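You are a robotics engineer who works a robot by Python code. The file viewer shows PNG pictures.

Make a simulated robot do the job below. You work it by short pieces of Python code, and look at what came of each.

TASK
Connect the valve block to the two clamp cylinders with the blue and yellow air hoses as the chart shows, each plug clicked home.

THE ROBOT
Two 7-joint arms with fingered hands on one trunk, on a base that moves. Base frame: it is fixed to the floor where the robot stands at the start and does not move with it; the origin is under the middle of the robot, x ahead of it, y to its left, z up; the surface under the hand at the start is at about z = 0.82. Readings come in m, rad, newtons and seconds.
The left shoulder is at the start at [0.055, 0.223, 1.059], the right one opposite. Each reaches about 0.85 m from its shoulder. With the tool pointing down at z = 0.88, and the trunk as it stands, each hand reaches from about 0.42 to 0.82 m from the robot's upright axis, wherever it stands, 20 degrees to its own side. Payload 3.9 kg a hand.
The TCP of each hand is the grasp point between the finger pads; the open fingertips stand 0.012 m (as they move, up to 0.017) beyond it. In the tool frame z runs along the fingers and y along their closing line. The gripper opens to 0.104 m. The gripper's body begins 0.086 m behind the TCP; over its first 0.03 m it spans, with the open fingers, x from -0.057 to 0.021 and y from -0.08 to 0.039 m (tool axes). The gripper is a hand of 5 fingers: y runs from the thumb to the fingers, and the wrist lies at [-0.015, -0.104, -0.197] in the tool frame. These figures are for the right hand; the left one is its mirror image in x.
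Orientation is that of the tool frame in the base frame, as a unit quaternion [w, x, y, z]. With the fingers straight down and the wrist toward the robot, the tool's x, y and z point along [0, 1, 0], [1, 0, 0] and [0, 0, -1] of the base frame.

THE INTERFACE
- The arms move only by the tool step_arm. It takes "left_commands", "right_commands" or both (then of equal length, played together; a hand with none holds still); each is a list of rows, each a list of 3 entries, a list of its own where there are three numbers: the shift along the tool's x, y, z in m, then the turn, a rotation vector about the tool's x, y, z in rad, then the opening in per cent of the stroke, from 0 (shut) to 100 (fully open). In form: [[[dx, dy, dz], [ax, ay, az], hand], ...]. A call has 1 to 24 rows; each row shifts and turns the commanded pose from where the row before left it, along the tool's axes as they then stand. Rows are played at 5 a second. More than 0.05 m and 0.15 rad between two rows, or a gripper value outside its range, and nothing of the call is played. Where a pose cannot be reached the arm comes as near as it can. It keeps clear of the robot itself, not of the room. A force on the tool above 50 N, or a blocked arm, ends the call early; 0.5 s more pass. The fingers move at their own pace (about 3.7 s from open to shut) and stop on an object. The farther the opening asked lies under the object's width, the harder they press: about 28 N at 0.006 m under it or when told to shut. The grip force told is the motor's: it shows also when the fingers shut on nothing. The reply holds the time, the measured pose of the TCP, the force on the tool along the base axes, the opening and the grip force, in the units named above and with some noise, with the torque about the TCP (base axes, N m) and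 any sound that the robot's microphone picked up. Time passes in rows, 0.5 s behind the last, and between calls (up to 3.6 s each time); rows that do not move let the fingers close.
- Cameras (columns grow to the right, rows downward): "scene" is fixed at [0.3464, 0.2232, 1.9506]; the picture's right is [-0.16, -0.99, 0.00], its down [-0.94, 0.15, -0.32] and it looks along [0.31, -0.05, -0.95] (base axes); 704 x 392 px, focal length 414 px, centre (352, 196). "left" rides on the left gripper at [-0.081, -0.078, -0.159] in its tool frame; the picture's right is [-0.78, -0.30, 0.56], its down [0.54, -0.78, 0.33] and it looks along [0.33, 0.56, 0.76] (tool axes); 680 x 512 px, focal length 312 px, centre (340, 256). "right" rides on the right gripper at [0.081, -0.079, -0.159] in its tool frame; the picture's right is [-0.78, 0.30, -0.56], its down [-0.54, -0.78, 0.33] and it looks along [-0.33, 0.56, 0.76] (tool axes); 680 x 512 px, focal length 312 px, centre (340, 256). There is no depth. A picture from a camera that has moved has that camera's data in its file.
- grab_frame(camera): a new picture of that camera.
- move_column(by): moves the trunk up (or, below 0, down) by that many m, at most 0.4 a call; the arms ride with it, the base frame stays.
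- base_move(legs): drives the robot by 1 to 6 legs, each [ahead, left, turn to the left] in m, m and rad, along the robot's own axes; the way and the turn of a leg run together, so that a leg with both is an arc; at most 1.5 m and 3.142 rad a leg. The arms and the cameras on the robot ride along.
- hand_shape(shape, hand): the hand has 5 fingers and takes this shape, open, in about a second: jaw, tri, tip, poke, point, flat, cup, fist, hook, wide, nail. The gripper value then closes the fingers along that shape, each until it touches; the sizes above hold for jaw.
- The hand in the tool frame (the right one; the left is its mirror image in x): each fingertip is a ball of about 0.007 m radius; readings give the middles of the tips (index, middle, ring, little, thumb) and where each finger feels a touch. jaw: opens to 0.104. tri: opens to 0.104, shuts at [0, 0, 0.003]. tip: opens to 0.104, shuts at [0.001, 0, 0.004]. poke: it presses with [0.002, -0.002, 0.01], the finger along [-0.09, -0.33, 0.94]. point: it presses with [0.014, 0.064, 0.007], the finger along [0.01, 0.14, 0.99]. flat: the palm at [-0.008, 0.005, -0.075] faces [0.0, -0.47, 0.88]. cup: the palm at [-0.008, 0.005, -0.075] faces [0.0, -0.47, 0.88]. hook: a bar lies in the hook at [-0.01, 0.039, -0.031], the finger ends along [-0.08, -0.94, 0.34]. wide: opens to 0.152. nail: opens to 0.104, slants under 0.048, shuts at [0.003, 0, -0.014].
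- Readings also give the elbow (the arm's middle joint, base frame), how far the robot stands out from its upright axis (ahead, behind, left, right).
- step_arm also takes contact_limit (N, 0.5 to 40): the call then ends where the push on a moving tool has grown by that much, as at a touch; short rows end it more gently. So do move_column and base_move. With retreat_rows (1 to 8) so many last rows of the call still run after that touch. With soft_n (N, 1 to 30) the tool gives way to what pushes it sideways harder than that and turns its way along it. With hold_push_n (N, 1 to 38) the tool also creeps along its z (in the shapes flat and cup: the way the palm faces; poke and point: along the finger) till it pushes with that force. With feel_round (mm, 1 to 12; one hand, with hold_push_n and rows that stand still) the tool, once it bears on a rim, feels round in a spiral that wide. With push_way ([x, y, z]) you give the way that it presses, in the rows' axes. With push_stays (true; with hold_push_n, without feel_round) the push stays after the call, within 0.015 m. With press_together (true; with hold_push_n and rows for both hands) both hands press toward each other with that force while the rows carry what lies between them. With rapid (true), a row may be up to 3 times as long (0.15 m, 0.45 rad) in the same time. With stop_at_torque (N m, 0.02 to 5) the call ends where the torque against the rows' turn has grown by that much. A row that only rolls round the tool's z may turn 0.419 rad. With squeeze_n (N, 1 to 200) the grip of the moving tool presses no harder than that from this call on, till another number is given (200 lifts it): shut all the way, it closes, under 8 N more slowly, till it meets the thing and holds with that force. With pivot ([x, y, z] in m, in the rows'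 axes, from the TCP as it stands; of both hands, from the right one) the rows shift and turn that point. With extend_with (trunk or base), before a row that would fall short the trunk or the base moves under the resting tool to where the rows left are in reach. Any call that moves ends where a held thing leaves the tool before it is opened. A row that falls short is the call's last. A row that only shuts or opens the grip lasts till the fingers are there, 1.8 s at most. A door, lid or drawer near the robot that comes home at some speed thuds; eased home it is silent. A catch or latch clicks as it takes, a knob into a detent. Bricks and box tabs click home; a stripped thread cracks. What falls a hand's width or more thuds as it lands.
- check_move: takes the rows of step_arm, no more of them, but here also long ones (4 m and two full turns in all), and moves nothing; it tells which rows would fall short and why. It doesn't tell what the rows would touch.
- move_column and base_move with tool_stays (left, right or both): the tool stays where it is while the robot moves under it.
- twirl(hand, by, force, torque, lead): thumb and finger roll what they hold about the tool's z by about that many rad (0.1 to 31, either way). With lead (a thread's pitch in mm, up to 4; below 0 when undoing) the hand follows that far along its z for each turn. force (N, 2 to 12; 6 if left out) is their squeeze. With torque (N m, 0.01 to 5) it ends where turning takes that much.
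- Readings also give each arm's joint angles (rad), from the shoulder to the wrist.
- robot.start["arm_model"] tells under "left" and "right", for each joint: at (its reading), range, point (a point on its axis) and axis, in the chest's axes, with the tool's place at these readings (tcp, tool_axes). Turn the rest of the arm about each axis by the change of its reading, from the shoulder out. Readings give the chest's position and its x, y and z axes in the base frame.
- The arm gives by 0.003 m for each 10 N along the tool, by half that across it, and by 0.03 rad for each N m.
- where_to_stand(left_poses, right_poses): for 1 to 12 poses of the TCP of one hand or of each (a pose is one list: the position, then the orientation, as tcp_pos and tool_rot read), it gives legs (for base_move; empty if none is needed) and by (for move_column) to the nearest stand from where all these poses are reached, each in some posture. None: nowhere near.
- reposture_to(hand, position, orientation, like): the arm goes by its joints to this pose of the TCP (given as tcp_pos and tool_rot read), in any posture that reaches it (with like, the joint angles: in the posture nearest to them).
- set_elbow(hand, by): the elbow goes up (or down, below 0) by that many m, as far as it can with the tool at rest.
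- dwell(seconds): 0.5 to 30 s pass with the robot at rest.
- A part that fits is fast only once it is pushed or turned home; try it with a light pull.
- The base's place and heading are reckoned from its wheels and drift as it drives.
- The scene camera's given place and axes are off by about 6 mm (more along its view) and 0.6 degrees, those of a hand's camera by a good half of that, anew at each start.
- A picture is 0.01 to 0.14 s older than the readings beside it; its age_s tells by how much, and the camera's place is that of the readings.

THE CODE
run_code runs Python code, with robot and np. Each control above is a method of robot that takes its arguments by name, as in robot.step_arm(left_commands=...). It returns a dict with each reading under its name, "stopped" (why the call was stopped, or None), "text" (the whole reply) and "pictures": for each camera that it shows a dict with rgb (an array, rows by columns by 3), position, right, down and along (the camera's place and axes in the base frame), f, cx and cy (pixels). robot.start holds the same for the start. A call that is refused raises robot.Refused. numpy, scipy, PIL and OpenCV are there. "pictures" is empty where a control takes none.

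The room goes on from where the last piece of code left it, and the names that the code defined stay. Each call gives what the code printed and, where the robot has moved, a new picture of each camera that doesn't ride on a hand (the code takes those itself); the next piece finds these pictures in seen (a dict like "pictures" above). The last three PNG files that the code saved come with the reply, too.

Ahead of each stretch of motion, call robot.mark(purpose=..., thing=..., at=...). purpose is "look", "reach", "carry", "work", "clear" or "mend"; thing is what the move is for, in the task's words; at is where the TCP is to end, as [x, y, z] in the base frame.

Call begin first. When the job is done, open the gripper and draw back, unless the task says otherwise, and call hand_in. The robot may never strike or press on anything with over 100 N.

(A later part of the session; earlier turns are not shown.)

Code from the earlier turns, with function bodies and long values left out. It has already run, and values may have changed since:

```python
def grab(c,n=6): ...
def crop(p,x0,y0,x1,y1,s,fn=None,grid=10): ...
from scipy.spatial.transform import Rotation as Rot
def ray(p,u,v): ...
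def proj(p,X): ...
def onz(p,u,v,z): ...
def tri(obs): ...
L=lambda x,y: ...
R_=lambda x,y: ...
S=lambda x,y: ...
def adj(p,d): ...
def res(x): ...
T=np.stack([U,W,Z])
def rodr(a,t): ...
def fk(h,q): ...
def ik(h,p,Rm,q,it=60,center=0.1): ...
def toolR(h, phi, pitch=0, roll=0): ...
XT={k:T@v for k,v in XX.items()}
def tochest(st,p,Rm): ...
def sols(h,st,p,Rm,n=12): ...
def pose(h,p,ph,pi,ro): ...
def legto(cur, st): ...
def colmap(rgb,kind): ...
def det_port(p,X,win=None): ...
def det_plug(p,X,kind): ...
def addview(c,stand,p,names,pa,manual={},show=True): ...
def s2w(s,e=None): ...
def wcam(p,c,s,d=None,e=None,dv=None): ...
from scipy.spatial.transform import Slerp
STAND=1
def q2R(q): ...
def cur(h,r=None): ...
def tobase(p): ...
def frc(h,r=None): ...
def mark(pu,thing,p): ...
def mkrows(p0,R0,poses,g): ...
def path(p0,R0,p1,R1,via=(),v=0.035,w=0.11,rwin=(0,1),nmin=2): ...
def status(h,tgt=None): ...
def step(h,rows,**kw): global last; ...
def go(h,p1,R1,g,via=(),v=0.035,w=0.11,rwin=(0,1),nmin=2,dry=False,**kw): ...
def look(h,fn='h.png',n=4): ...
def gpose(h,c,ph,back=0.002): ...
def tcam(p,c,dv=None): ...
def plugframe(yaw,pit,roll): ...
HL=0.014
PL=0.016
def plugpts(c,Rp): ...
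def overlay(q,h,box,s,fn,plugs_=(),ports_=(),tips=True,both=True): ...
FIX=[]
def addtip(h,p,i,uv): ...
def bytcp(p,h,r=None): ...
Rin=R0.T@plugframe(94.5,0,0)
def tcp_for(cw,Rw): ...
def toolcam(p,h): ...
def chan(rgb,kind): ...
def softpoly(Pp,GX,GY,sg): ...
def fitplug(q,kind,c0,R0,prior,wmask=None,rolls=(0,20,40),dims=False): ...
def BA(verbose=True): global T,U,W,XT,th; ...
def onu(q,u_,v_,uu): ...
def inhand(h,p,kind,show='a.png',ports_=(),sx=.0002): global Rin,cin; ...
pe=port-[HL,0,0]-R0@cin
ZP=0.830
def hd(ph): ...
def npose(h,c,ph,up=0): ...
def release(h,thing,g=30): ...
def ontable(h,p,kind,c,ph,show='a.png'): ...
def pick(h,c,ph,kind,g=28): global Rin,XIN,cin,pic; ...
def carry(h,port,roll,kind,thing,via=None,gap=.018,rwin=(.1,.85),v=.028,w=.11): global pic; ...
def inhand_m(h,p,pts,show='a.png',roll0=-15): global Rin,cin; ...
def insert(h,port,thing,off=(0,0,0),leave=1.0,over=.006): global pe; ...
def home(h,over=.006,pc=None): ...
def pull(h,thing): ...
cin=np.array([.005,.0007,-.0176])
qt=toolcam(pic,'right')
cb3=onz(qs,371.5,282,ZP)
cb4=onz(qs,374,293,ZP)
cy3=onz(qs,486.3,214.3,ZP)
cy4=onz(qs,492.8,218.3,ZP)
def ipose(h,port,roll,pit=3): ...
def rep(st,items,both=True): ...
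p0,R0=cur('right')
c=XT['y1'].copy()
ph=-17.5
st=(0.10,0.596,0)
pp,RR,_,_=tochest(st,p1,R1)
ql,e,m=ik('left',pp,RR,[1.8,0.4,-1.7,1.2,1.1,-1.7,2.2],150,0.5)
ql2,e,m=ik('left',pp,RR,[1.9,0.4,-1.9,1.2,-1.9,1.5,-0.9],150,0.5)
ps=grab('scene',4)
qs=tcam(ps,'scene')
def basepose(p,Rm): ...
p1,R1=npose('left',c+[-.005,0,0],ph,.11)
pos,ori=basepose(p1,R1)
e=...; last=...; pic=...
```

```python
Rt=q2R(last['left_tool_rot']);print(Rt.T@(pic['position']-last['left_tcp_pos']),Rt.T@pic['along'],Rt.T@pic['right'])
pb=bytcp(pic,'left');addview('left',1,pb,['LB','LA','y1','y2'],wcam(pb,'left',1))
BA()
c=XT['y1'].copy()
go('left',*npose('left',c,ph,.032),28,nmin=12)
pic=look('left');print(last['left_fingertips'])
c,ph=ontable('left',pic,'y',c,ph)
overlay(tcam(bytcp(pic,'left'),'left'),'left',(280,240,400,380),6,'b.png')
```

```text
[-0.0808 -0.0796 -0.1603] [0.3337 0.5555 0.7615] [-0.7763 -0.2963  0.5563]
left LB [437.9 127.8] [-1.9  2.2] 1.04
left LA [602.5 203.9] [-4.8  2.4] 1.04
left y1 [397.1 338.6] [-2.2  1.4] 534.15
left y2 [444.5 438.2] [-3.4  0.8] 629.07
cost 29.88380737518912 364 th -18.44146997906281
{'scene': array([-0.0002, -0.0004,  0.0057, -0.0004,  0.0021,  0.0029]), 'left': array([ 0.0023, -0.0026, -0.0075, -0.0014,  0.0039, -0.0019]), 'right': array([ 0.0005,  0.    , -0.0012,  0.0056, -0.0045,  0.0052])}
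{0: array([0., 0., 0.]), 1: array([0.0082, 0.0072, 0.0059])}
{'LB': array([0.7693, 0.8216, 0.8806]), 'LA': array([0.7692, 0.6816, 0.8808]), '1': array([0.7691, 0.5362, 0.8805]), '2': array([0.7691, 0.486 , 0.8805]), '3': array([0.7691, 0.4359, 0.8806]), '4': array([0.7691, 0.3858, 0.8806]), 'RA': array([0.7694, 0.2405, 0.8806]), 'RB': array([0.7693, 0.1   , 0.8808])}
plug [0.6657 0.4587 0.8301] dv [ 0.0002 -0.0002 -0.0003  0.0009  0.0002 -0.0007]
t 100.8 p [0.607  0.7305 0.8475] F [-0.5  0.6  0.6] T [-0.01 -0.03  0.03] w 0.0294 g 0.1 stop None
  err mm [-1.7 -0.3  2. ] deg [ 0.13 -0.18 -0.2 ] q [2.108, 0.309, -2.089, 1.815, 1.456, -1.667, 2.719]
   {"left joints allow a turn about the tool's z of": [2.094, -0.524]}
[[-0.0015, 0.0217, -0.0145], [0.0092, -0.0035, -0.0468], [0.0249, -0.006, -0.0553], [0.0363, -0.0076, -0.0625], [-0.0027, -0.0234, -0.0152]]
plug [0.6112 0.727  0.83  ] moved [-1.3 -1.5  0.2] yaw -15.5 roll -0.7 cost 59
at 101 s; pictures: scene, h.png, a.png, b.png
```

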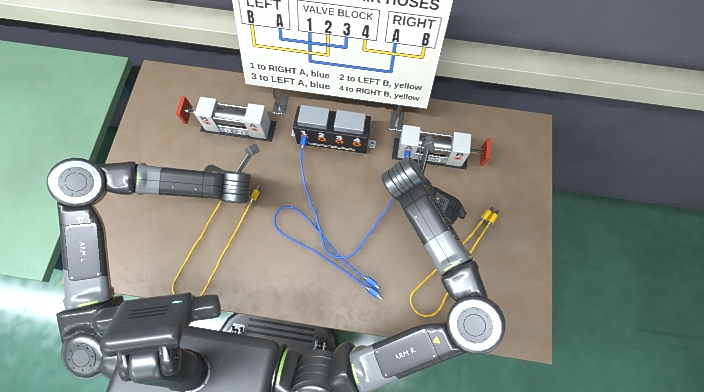

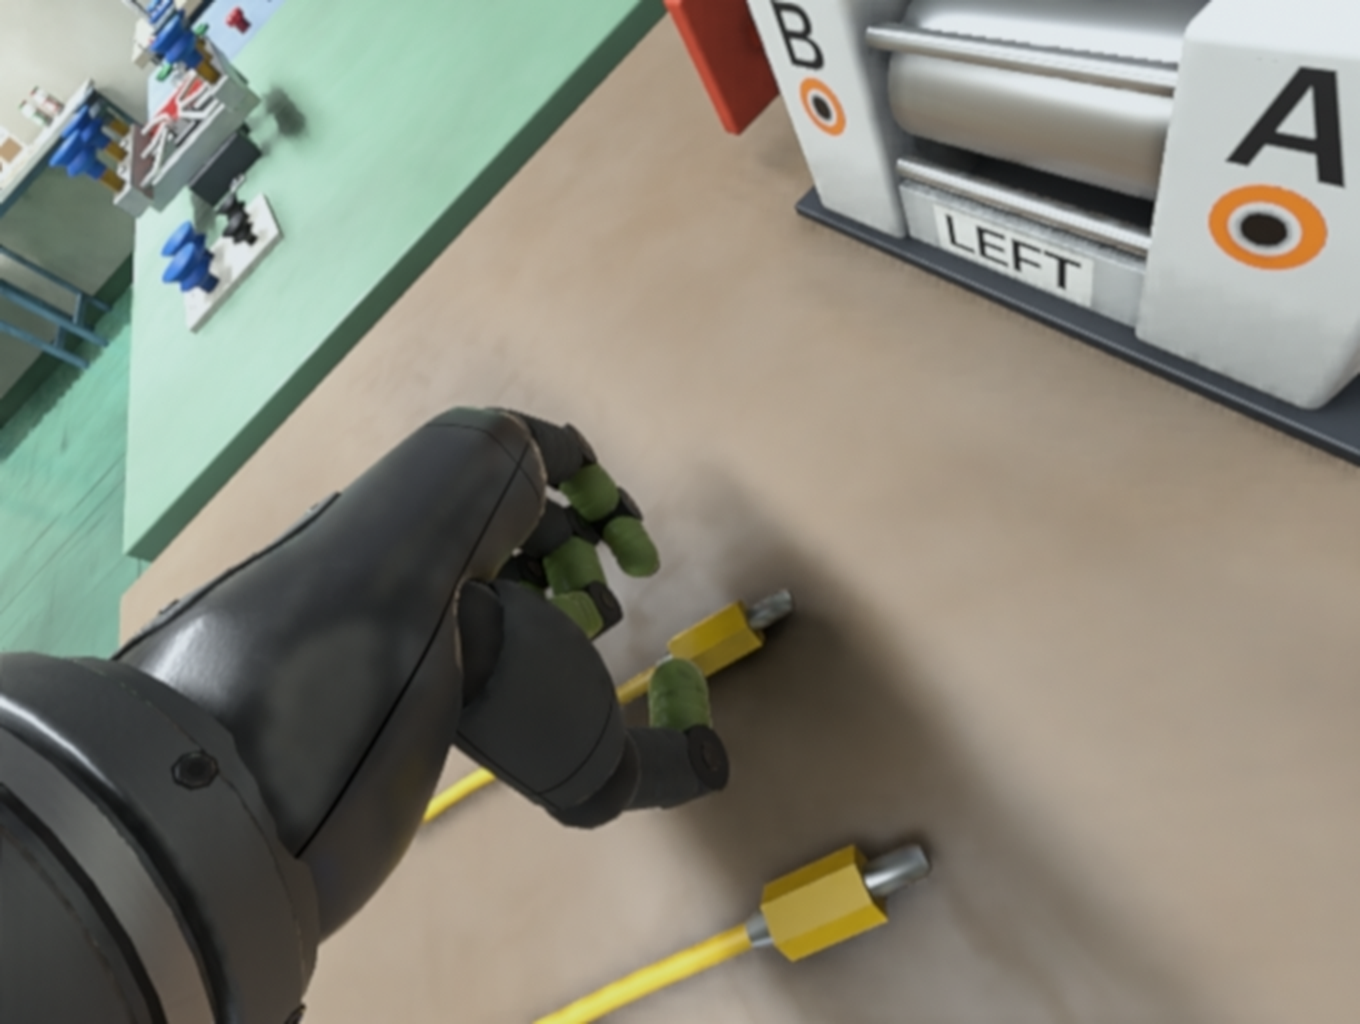

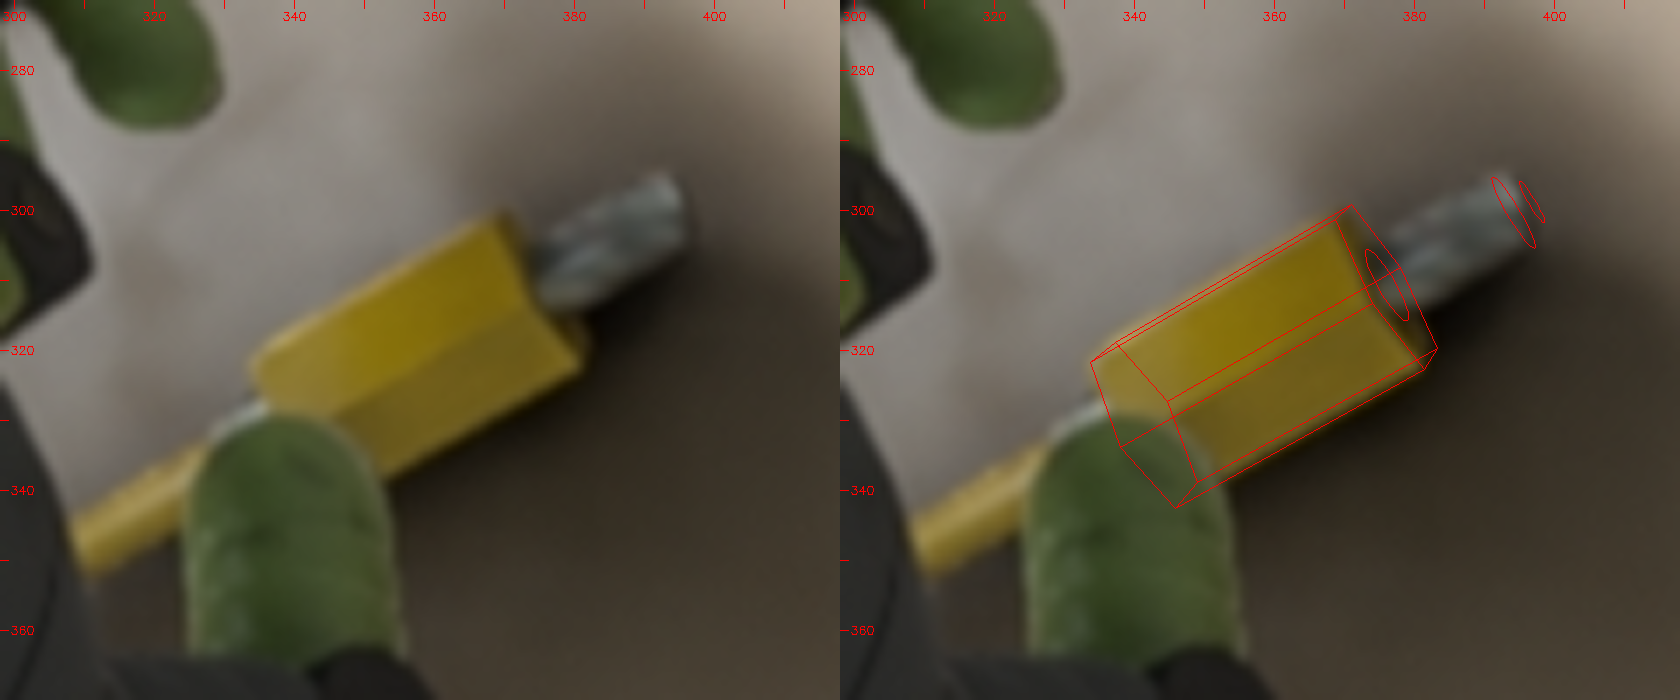

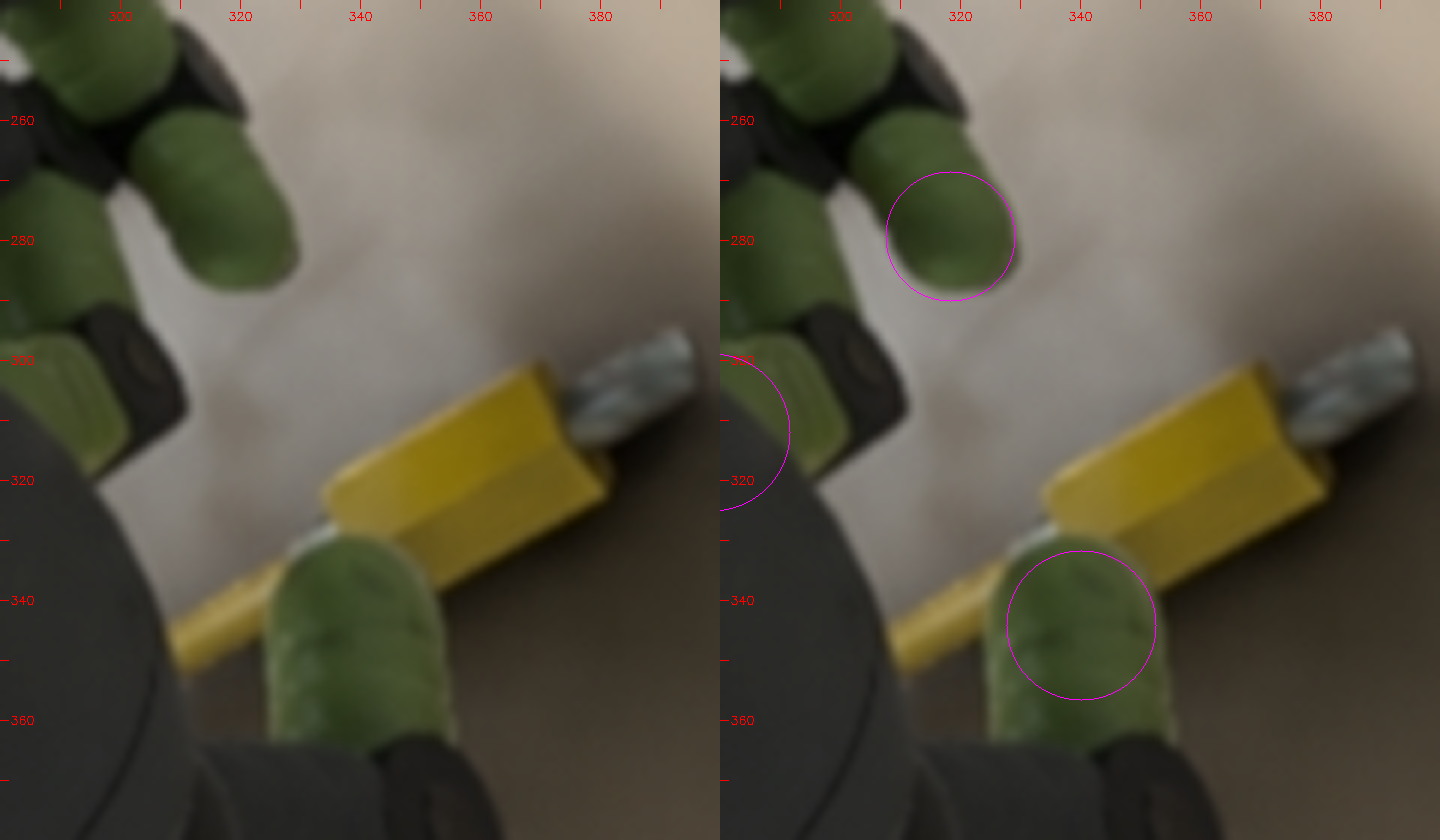

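```python
pb=bytcp(pic,'left');addview('left',1,pb,['LB','y2'],wcam(pb,'left',1),{'LA':np.array([1264.5,229.5])/2,'y1':proj(tcam(pb,'left'),c)})
FIX.append(('left',pb,np.array(last['left_tcp_pos'])+q2R(last['left_tool_rot'])@[-.0022,.0216,-.0138],np.array([319.5,278.3])))
BA()
c,ph=ontable('left',pic,'y',c,ph,'c.png')
mark('reach','first plug of the left yellow air hose',npose('left',c,ph)[0])
pick('left',c,ph,'y')
```

```text
left LB [411.1  53.8] [-0.5  1.4] 1.11
left y2 [410.6 452.7] [-2.1  5.5] 642.97
cost 35.62626172041412 380 th -18.39965650204579
{'scene': array([-0.0002, -0.0004,  0.0067, -0.0006,  0.0023,  0.0024]), 'left': array([ 0.0028, -0.0029, -0.0071, -0.0023,  0.0042, -0.0023]), 'right': array([ 0.0005,  0.0002, -0.0008,  0.0057, -0.0045,  0.0047])}
{0: array([0., 0., 0.]), 1: array([0.0081, 0.0071, 0.006 ])}
{'LB': array([0.7693, 0.8204, 0.8806]), 'LA': array([0.7692, 0.6805, 0.8807]), '1': array([0.7691, 0.5353, 0.8804]), '2': array([0.7691, 0.4851, 0.8804]), '3': array([0.7691, 0.435 , 0.8805]), '4': array([0.7691, 0.3851, 0.8805]), 'RA': array([0.7693, 0.2398, 0.8805]), 'RB': array([0.7693, 0.0994, 0.8807])}
plug [0.6658 0.4579 0.8301] dv [ 0.0004 -0.0011  0.0007  0.0002  0.0001 -0.0012]
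plug [0.6121 0.7262 0.83  ] moved [ 0.9 -0.8 -0. ] yaw -15.4 roll -0.7 cost 47
t 102.2 p [0.6078 0.7285 0.8153] F [0.1 0.9 0.2] T [ 0.02 -0.    0.  ] w 0.0294 g 0.0 stop None
  err mm [-0.4  0.1 -1.2] deg [0.21 0.07 0.39] q [2.035, 0.278, -2.108, 1.775, 1.435, -1.658, 2.779]
   {"left joints allow a turn about the tool's z of": [2.094, -0.698]}
t 103.1 p [0.6089 0.7277 0.8132] F [-0.7 -0.4  3.6] T [-0.02  0.02 -0.04] w 0.0297 g 0.0 stop None
   {'left_mean force': [-0.04, -0.08, 1.0], 'left_touch': [None, [0.0078, 0.0025, -0.0229], None, None, [0.0022, -0.0258, -0.0084]], 'right_mean force': [-0.17, -0.22, 0.27], "left joints allow a turn about the tool's z of": [2.094, -0.698]}
t 104.7 p [0.6087 0.7277 0.8127] F [-1.4 -1.2  2.5] T [-0.   -0.05 -0.03] w 0.0134 g 4.6 stop None
  err mm [ 0.4 -0.7 -0.8] deg [ 0.22 -0.04  0.28] q [2.028, 0.276, -2.11, 1.77, 1.428, -1.655, 2.78]
   {'left_touch': [[-0.0032, 0.0081, -0.0152], None, None, None, [-0.0009, -0.0121, -0.0118]], "left joints allow a turn about the tool's z of": [2.094, -0.698]}
[[-0.0037  0.013  -0.0135]
 [-0.0025 -0.0141 -0.0151]]
expected [-0.0054 -0.0001 -0.0168]
cin [-0.0057 -0.0009 -0.0158] yaw,pitch,roll in hand [-2.1 -7.   6.6] cost 75
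  centre [0.6123 0.7254 0.829 ] tip [0.6409 0.7166 0.8284] yaw,pitch [-17.2  -1. ]
at 105 s; pictures: scene, c.png, a.png
```

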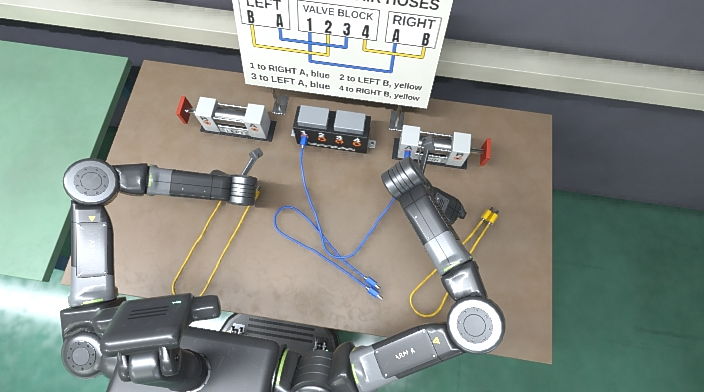

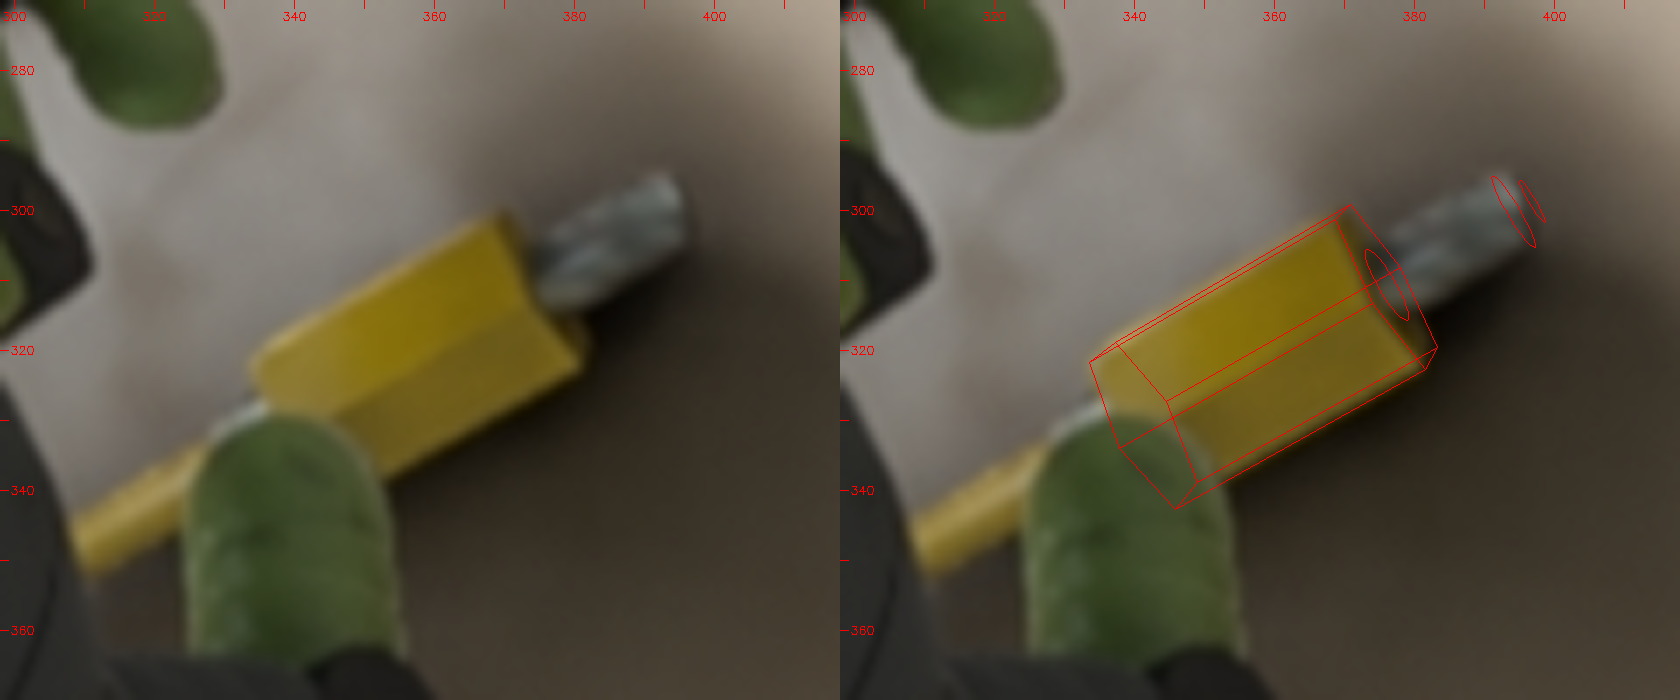

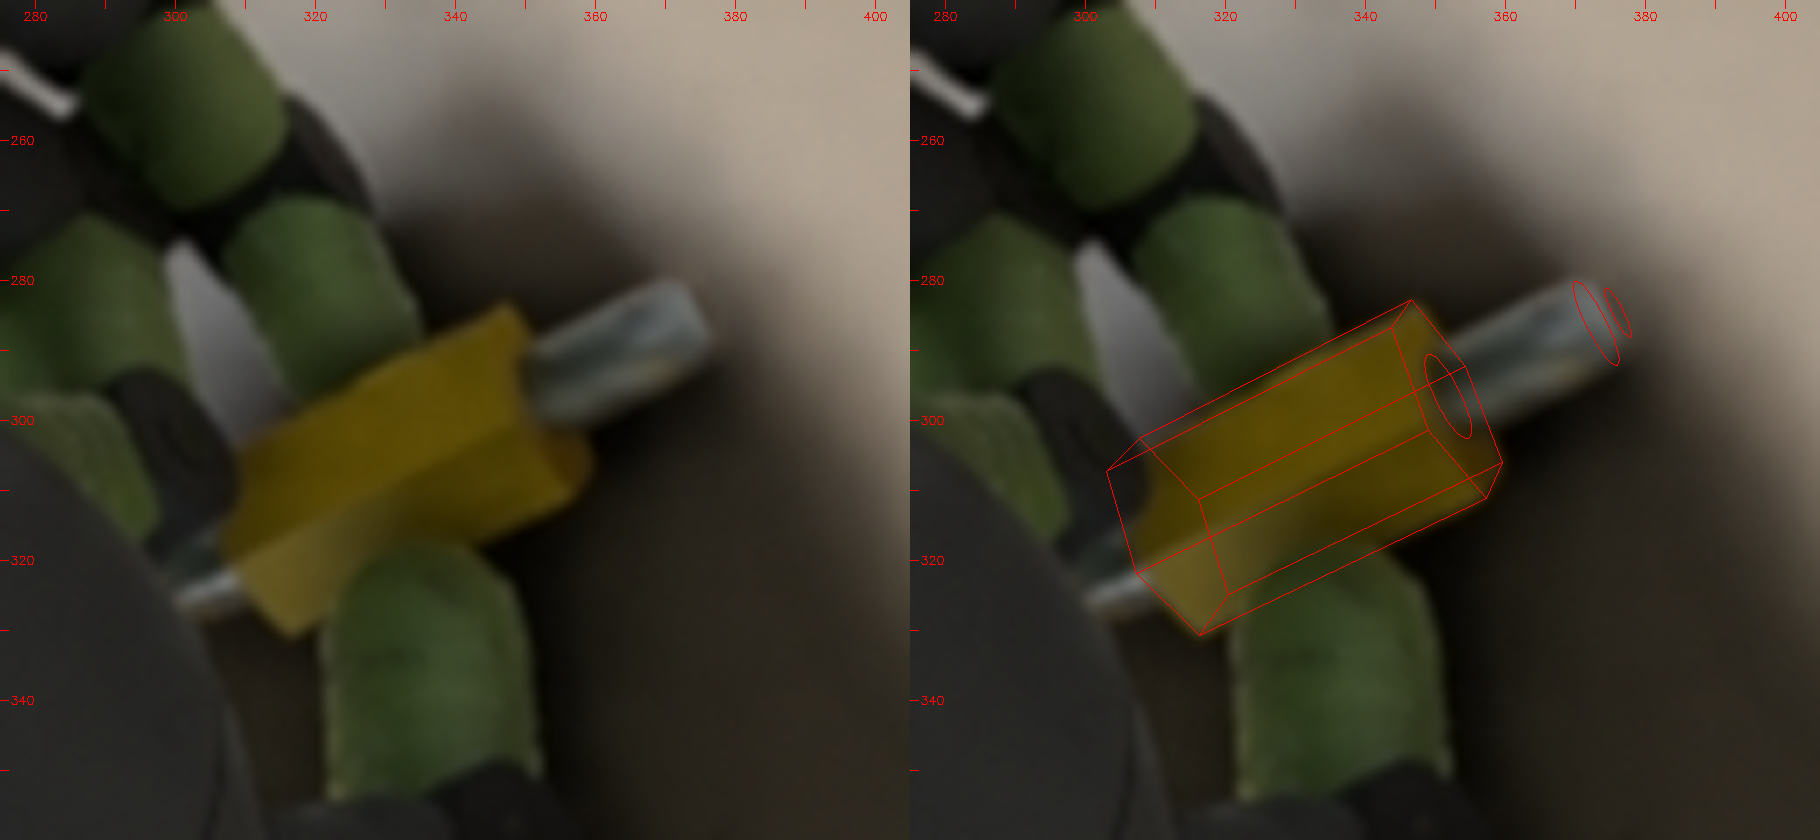

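```python
def carry(h,port,roll,kind,thing,via=None,gap=.016,rwin=(.1,.85),v=.028,w=.11,dry=False):
    global pic
    s=1 if h=='right' else -1
    p0,R0=cur(h);R1=toolR(h,0,3.5,roll);p1=XT[port]-[HL+PL+gap,0,0]-R1@(cin*[1,0,0]+[0,0,-.0175])
    vv=[p0+[0,0,.03]]+([p0+[0,0,.06]] if via is None else [np.array(x) for x in via])+[p1+[-.04,0,0.003]]
    poses=[(p0+[0,0,.005],R0)]+path(p0+[0,0,.005],R0,p1,R1,vv,v,w,rwin)
    rows=mkrows(p0-[0,0,.0015],R0,poses,0);ck=robot.check_move(**{h+'_commands':rows[:24]})['text'].split('\n')[0];print(len(rows),ck)
    if 'every row' not in ck or len(rows)>24 or dry: return False
    mark('carry',thing,p1);step(h,rows,squeeze_n=14);status(h,(p1,R1))
    pic=look(h);inhand(h,pic,kind,ports_=[XT[port]]);print('port',XT[port]);return True
carry('left','LB',15,'y','yellow air hose plug to LEFT B')
```

```text
9 every row is in reach
t 107.0 p [0.7188 0.8178 0.8623] F [ 0.1 -0.1  0.5] T [-0.02 -0.02 -0.01] w 0.0099 g 14.2 stop None
  err mm [ 0.2  2.1 -1.1] deg [ 0.16  0.19 -0.2 ] q [2.009, 0.457, -2.002, 1.262, 1.588, -1.59, 2.339]
   {'left_touch': [[-0.0042, 0.007, -0.0151], None, None, None, [-0.003, -0.0098, -0.0142]], "left joints allow a turn about the tool's z of": [1.92, -1.047]}
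cin [-0.0064 -0.0004 -0.0169] yaw,pitch,roll in hand [-0.2 -0.9 13.6] cost 95
  centre [0.7242 0.8219 0.8791] tip [0.7542 0.822  0.8803] yaw,pitch [0.3 2.4]
port [0.7693 0.8204 0.8806]
at 107 s; pictures: scene, h.png, a.png
```

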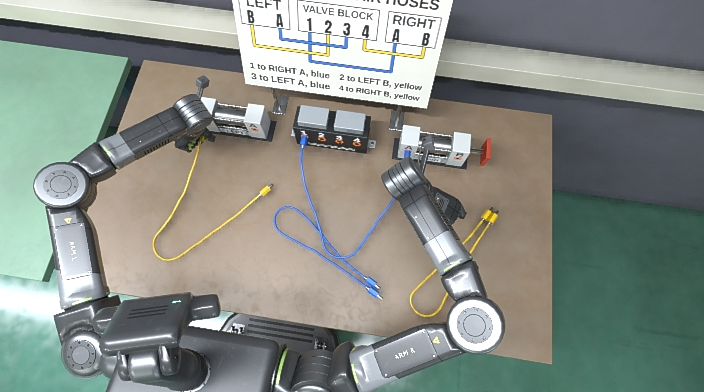

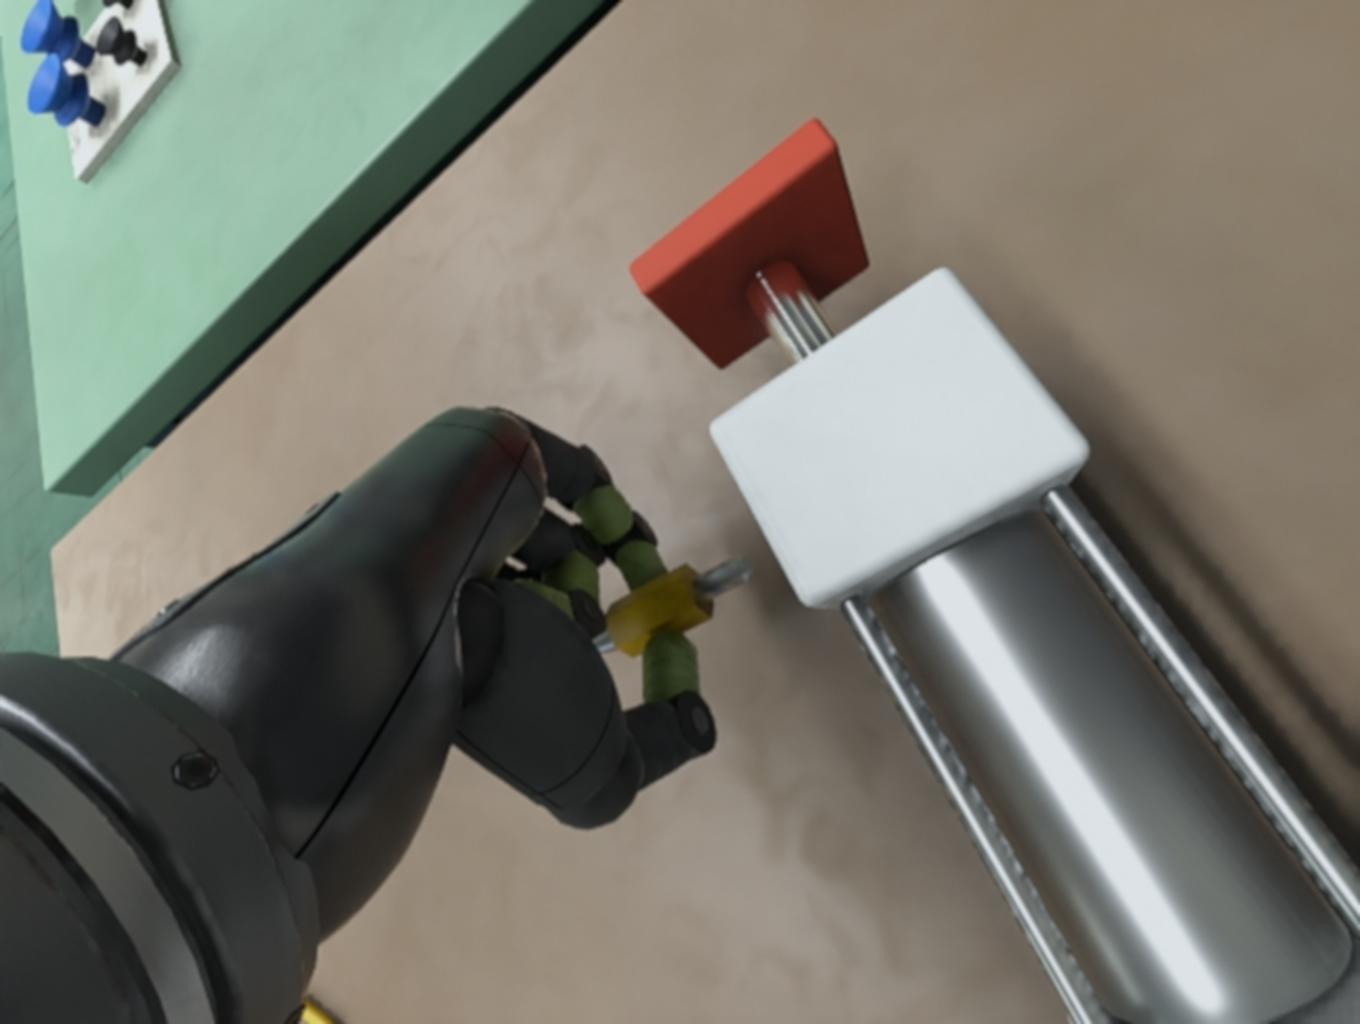

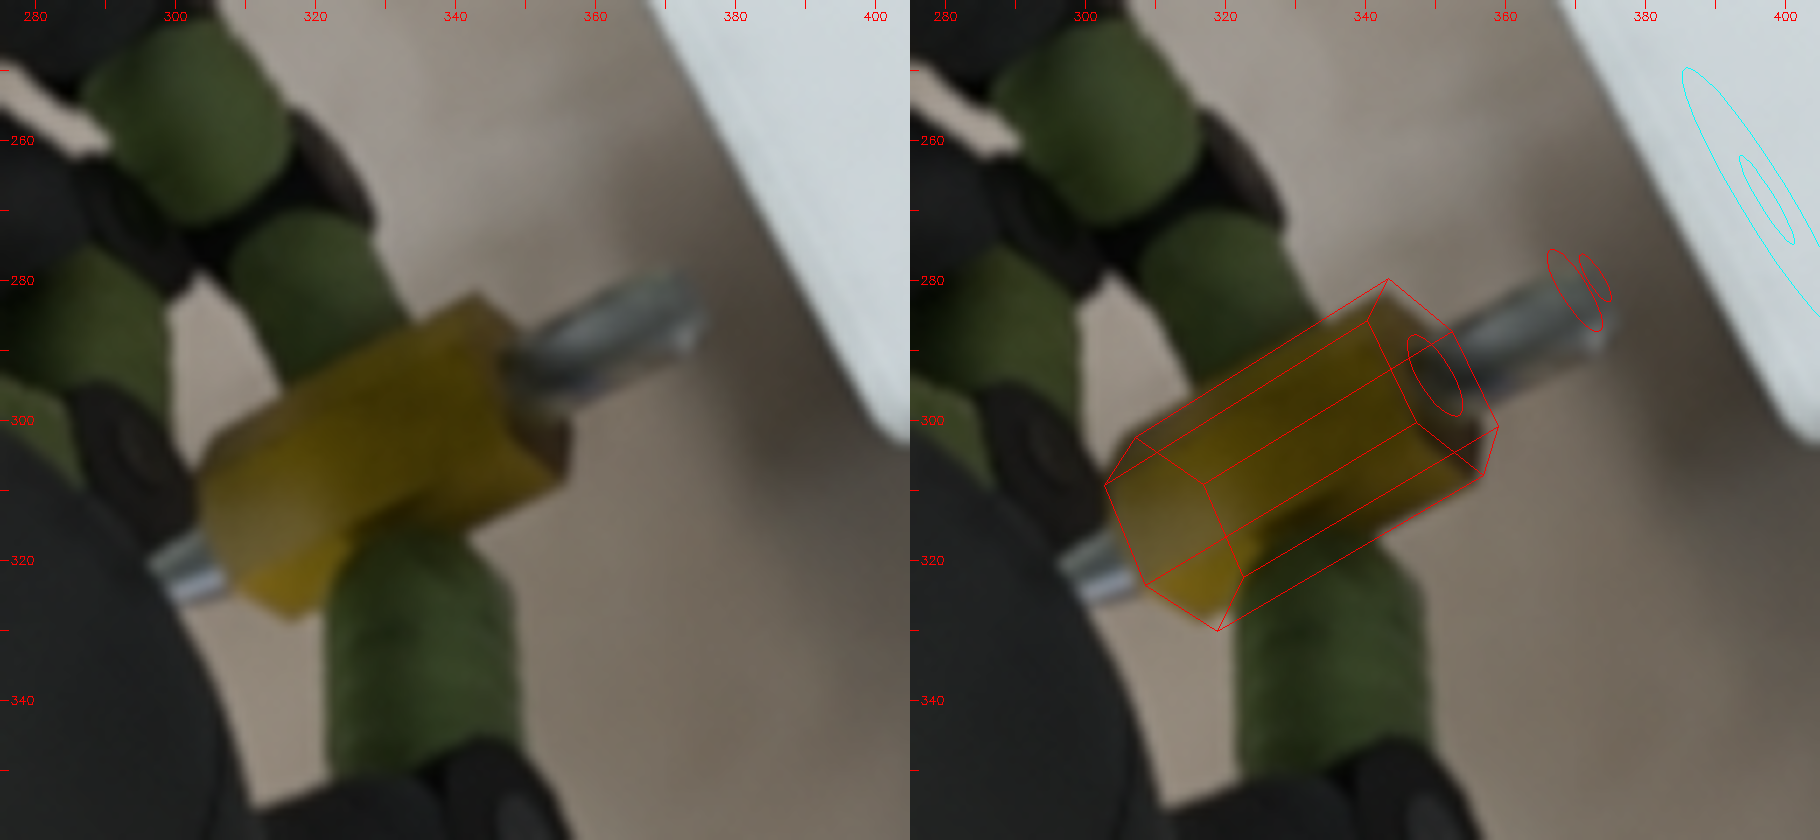

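```python
inhand_m('left',pic,dict(A=(342.8,281.8),C=(347,301.5),D=(355.8,308.5),E=(357,301),a=(305.8,303),b=(303,309),c=(308,323),d=(316.6,329),tip=(374,283)))
def corners(h,port,pts):
    for q in (tcam(bytcp(pic,h),h),tcam(pic,h)):
        print([np.round(1000*(onz(q,u_/2,v_/2,XT[port][2]+zz)-XT[port]),1) for u_,v_,zz in pts])
corners('left','LB',[(708,431,.038),(808,606,.038),(944,265,.038),(1092,449,.038)])
```

```text
cin [-0.0049  0.0005 -0.0156] ypr [-1.3 -4.1 15.8] sd [0.3 0.3 0.6 0.5 0.9 1.1] cost 21.2
  centre [0.7229 0.8224 0.8775] tip [0.7528 0.8215 0.8772] yaw,pitch [-1.7 -0.5]
[array([ 0.7, 22.8, 38. ]), array([  1.6, -22.3,  38. ]), array([59.4, 24.2, 38. ]), array([ 59.8, -21.9,  38. ])]
[array([ 1. , 22.7, 38. ]), array([  2. , -22.8,  38. ]), array([60.2, 24.1, 38. ]), array([ 60.6, -22.4,  38. ])]
at 107 s; pictures: a.png
```

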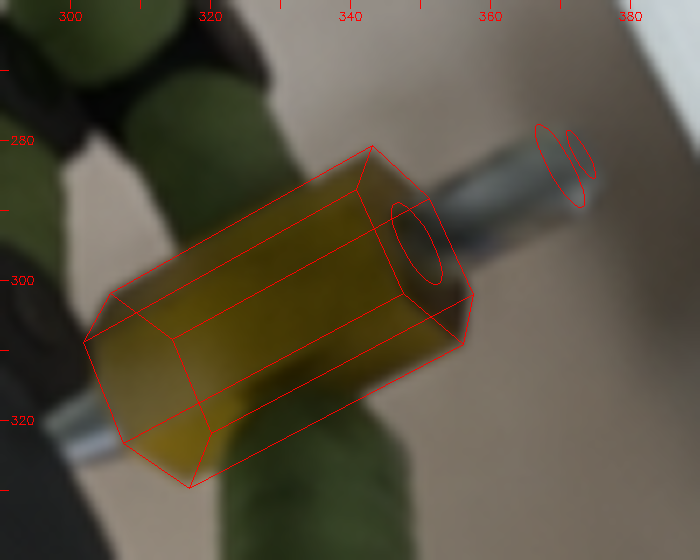

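```python
def setdepth(h,z=-.0172):
    global cin
    o=toolcam(pic,h)['position'];cin=o+(cin-o)*(z-o[2])/(cin[2]-o[2]);print('cin',cin)
def insert(h,port,thing,off=(0,0,0),leave=0.5,over=.0085):
    global pe
    P_=XT[port]+off;p0,R0=cur(h);ax=R0@Rin[:,0];tg=plugframe(0,leave,0)[:,0]
    R1=Rot.from_rotvec(np.cross(ax,tg)).as_matrix()@R0;c0=p0+R0@cin
    pe=P_-[.0158,0,0]-R1@cin;mark('work',thing,pe)
    sl=Slerp([0,1],Rot.from_matrix([R0,R1]));ca=P_-[HL+PL+.004,0,0];poses=[]
    for a,b in [(.25,.5),(.65,.9),(1,1)]:
        Rm=sl(b).as_matrix();poses.append((c0+(ca-c0)*[a,b,b]-Rm@cin,Rm))
    poses+=[(P_-[HL+PL-d_,0,0]-R1@cin,R1) for d_ in (-.0015,.001,.003,.005)]
    step(h,mkrows(p0,R0,poses,0),contact_limit=5.5);status(h,poses[-1])
    dep=(cur(h)[0]-pe)[0]+.0142;print('depth',dep)
    if last['stopped'] or frc(h)[0][0]<-5 or dep<.0036: return False
    return home(h,over)
if (setdepth('left',-.0170),insert('left','LB','yellow air hose plug into LEFT B',(.0008,.0003,-.0002)))[1]: print(pull('left','yellow plug in LEFT B'))
pic=grab('left',4);crop(pic,260,250,390,400,5,'a.png')
ps=grab('scene',4);qs=tcam(ps,'scene');crop(ps,220,160,320,240,8,'b.png');
```

```text
cin [-0.0057 -0.0003 -0.017 ]
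t 109.3 p [0.7368 0.8159 0.863 ] F [-4.   0.5 -1.8] T [ 0.   -0.06  0.05] w 0.0101 g 14.4 stop stopped in row 7 (left hand): the force on the tool changed by as much as was asked; the commanded pose now lies on the row's line, as far along as the tool got
  err mm [-3.9 -0.5 -0.5] deg [-0.29 -0.05 -0.02] q [1.984, 0.419, -1.988, 1.166, 1.581, -1.587, 2.323]
   {'left_touch': [[-0.0036, 0.0078, -0.0153], None, None, None, [-0.0023, -0.009, -0.0144]], "left joints allow a turn about the tool's z of": [1.92, -0.873], 'stopped in row 7 (left hand)': "the force on the tool changed by as much as was asked; the commanded pose now lies on the row's line, as far along as the tool got"}
depth 0.0010570044280601258
at 109 s; pictures: scene, a.png, b.png
```

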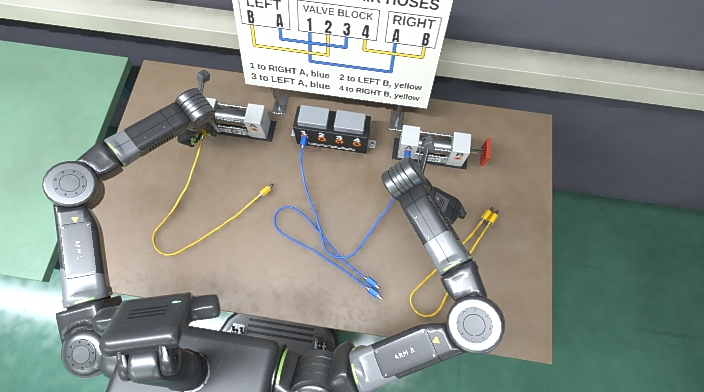

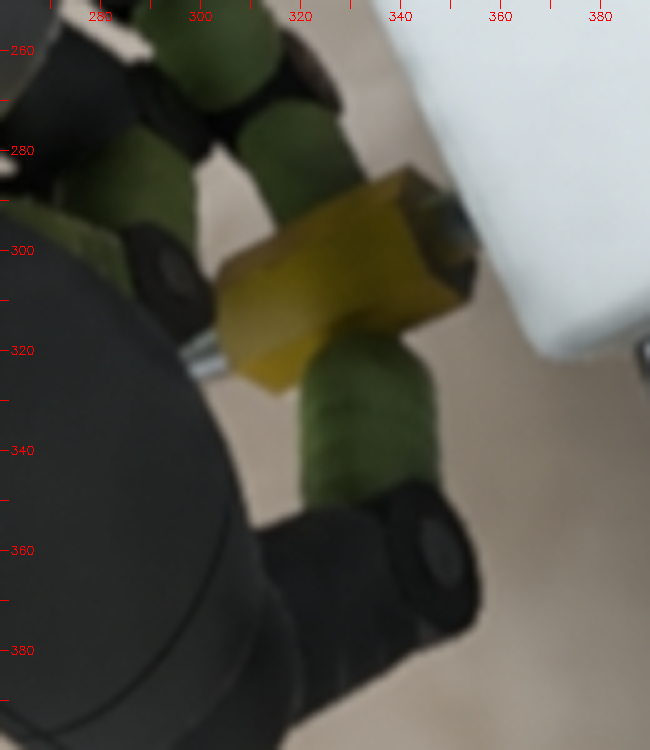

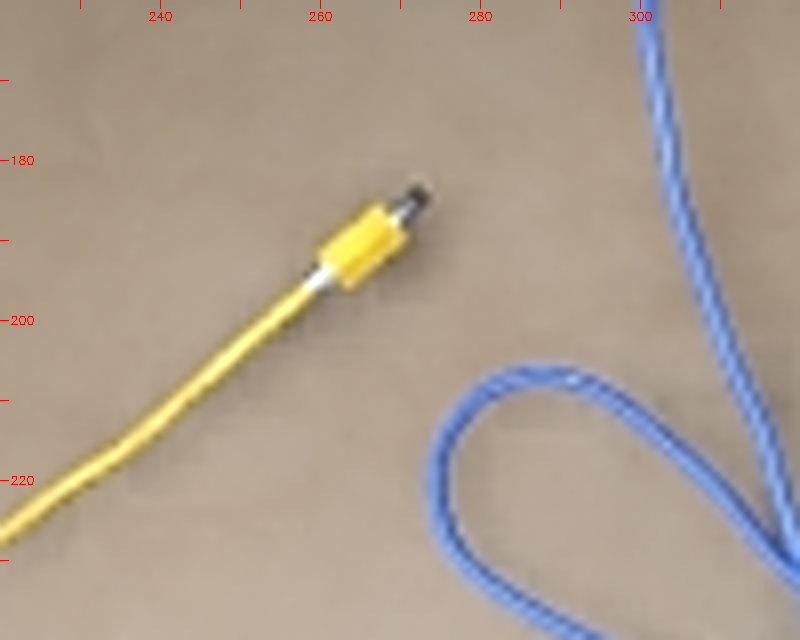

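```python
def retry(h,dw,dz,over=.0085):
    global pe
    p0,R0=cur(h);o=np.array([0,dw,dz]);pe=np.array([pe[0],p0[1],p0[2]])+o;f=min(0,frc(h)[0][0])
    pc=p0+[-f*.0003,0,0]
    poses=[(pe-o*.6+[-.0142-.001,0,0],R0),(pe+[-.0142-.002,0,0],R0)]
    step(h,mkrows(pc,R0,poses,0));status(h,poses[-1])
    p0,R0=cur(h);p0=(p0+poses[-1][0])/2
    poses=[(pe+[-.0142+d_,0,0],R0) for d_ in (0,.0018,.0035,.005)]
    step(h,mkrows(p0,R0,poses,0),contact_limit=5.5);status(h,poses[-1])
    dep=(cur(h)[0]-pe)[0]+.0142;print('depth',dep)
    if last['stopped'] or frc(h)[0][0]<-5 or dep<.0036: return False
    return home(h,over)
if retry('left',.0002,-.002): print(pull('left','yellow plug in LEFT B'))
pic=grab('left',4);crop(pic,260,250,390,400,6,'a.png');
```

```text
t 110.0 p [0.7329 0.814  0.862 ] F [ 0.5  0.6 -0.1] T [-0.03 -0.01 -0.01] w 0.0096 g 14.2 stop None
  err mm [-0.8 -2.2  1. ] deg [ 0.02 -0.11  0.02] q [1.988, 0.428, -1.988, 1.19, 1.578, -1.587, 2.339]
   {'left_touch': [[-0.0055, 0.0076, -0.0143], None, None, None, [-0.0041, -0.0085, -0.0143]], "left joints allow a turn about the tool's z of": [1.92, -0.873]}
t 111.5 p [0.7388 0.8168 0.8621] F [-2.8 -0.  -2.1] T [ 0.   -0.03  0.  ] w 0.0095 g 13.6 stop None
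  err mm [-1.9  0.7  1.1] deg [-0.02  0.11 -0.02] q [1.976, 0.414, -1.984, 1.147, 1.576, -1.585, 2.311]
   {'left_touch': [[-0.0044, 0.0083, -0.0132], None, None, None, [-0.0027, -0.0088, -0.0137]], "left joints allow a turn about the tool's z of": [1.92, -0.698]}
depth 0.0030760396594663557
at 112 s; pictures: scene, a.png
```

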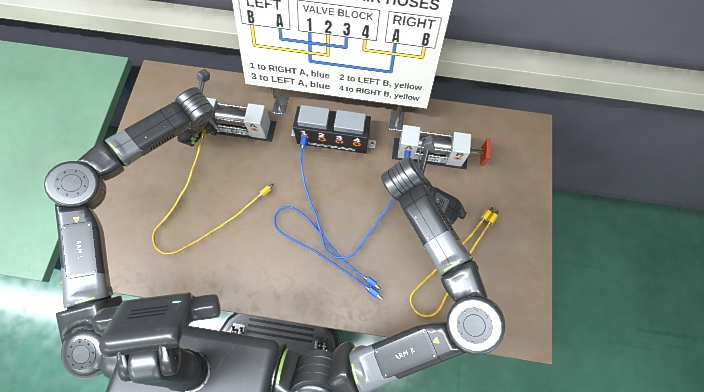

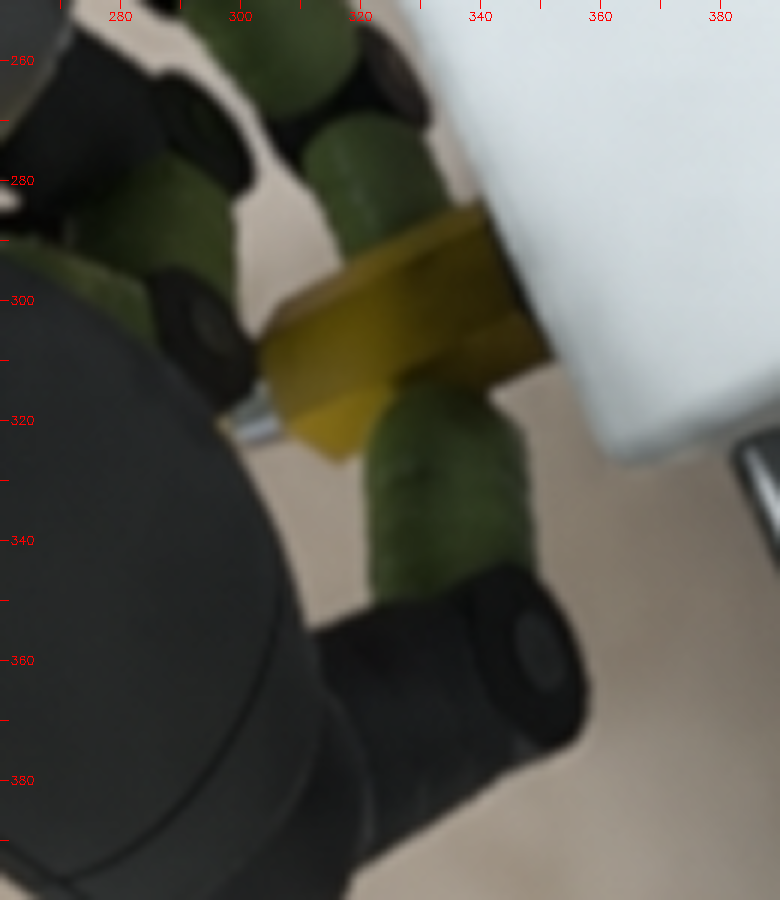

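```python
def home(h,over=.0085,o=(0,0)):
    p0,R0=cur(h);f=frc(h)[0];d=pe[0]+over-p0[0]+min(0,f[0])*.0003;n=int(np.ceil(d/.0022))
    step(h,mkrows(p0,R0,[(p0+[d*i/n,o[0]*min(1,i/2),o[1]*min(1,i/2)],R0) for i in range(1,n+1)],0),contact_limit=14,squeeze_n=18);status(h,(pe,R0))
    return 'heard' in last
if home('left',.008,(-.0003,-.0011)): print(pull('left','yellow plug in LEFT B'))
pic=grab('left',4);crop(pic,260,250,390,400,6,'a.png');
```

```text
t 113.7 p [0.7496 0.8154 0.8617] F [-4.2 -0.1  2.6] T [-0.03 -0.05 -0.01] w 0.0083 g 17.8 stop stopped in row 9 (left hand): the force on the tool changed by as much as was asked; the commanded pose now lies on the row's line, as far along as the tool got
  err mm [-0.3 -0.7  0.7] deg [ 0.07 -0.35 -0.07] q [1.958, 0.384, -1.974, 1.08, 1.567, -1.585, 2.278]
   {'left_touch': [[-0.0034, 0.0059, -0.0138], None, None, None, [-0.0029, -0.0092, -0.0151]], "left joints allow a turn about the tool's z of": [1.92, -0.524], 'stopped in row 9 (left hand)': "the force on the tool changed by as much as was asked; the commanded pose now lies on the row's line, as far along as the tool got"}
at 114 s; pictures: scene, a.png
```

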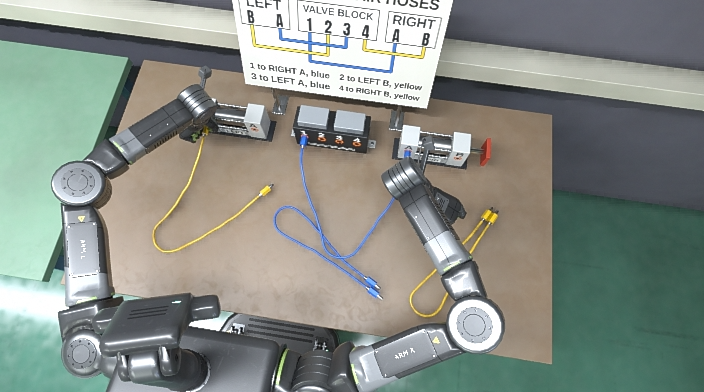

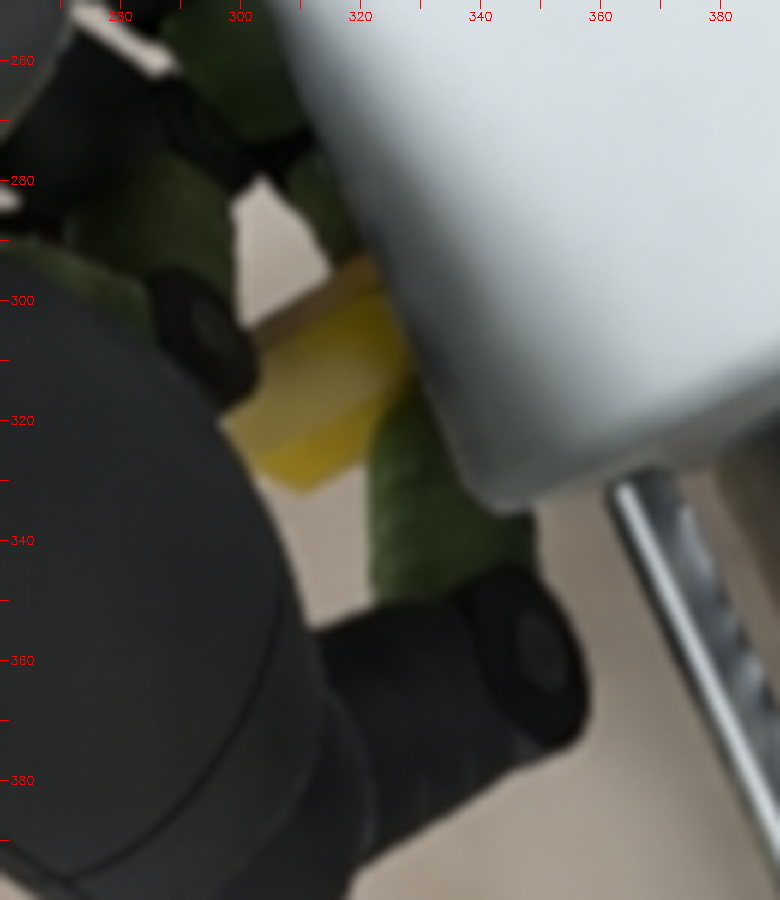

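```python
pic=look('left')
q=tcam(bytcp(pic,'left'),'left')
P_=XT['LB']+[.0008,.0003,0]
overlay(q,'left',(275,265,375,355),9,'a.png',[(P_+[-.030+.0095,0,0],plugframe(0,0,6))],tips=False)
print(last['left_fingertips'],cur('left'))
```

```text
[[-0.0021, 0.0108, -0.0135], [0.0085, -0.0025, -0.0581], [0.0249, -0.0054, -0.0654], [0.0368, -0.0057, -0.0702], [-0.0029, -0.0132, -0.0157]] (array([0.7496, 0.8154, 0.8617]), array([[-0.9961, -0.0179,  0.0867],
       [-0.0398,  0.9653, -0.258 ],
       [-0.0791, -0.2604, -0.9622]]))
at 114 s; pictures: h.png, a.png
```

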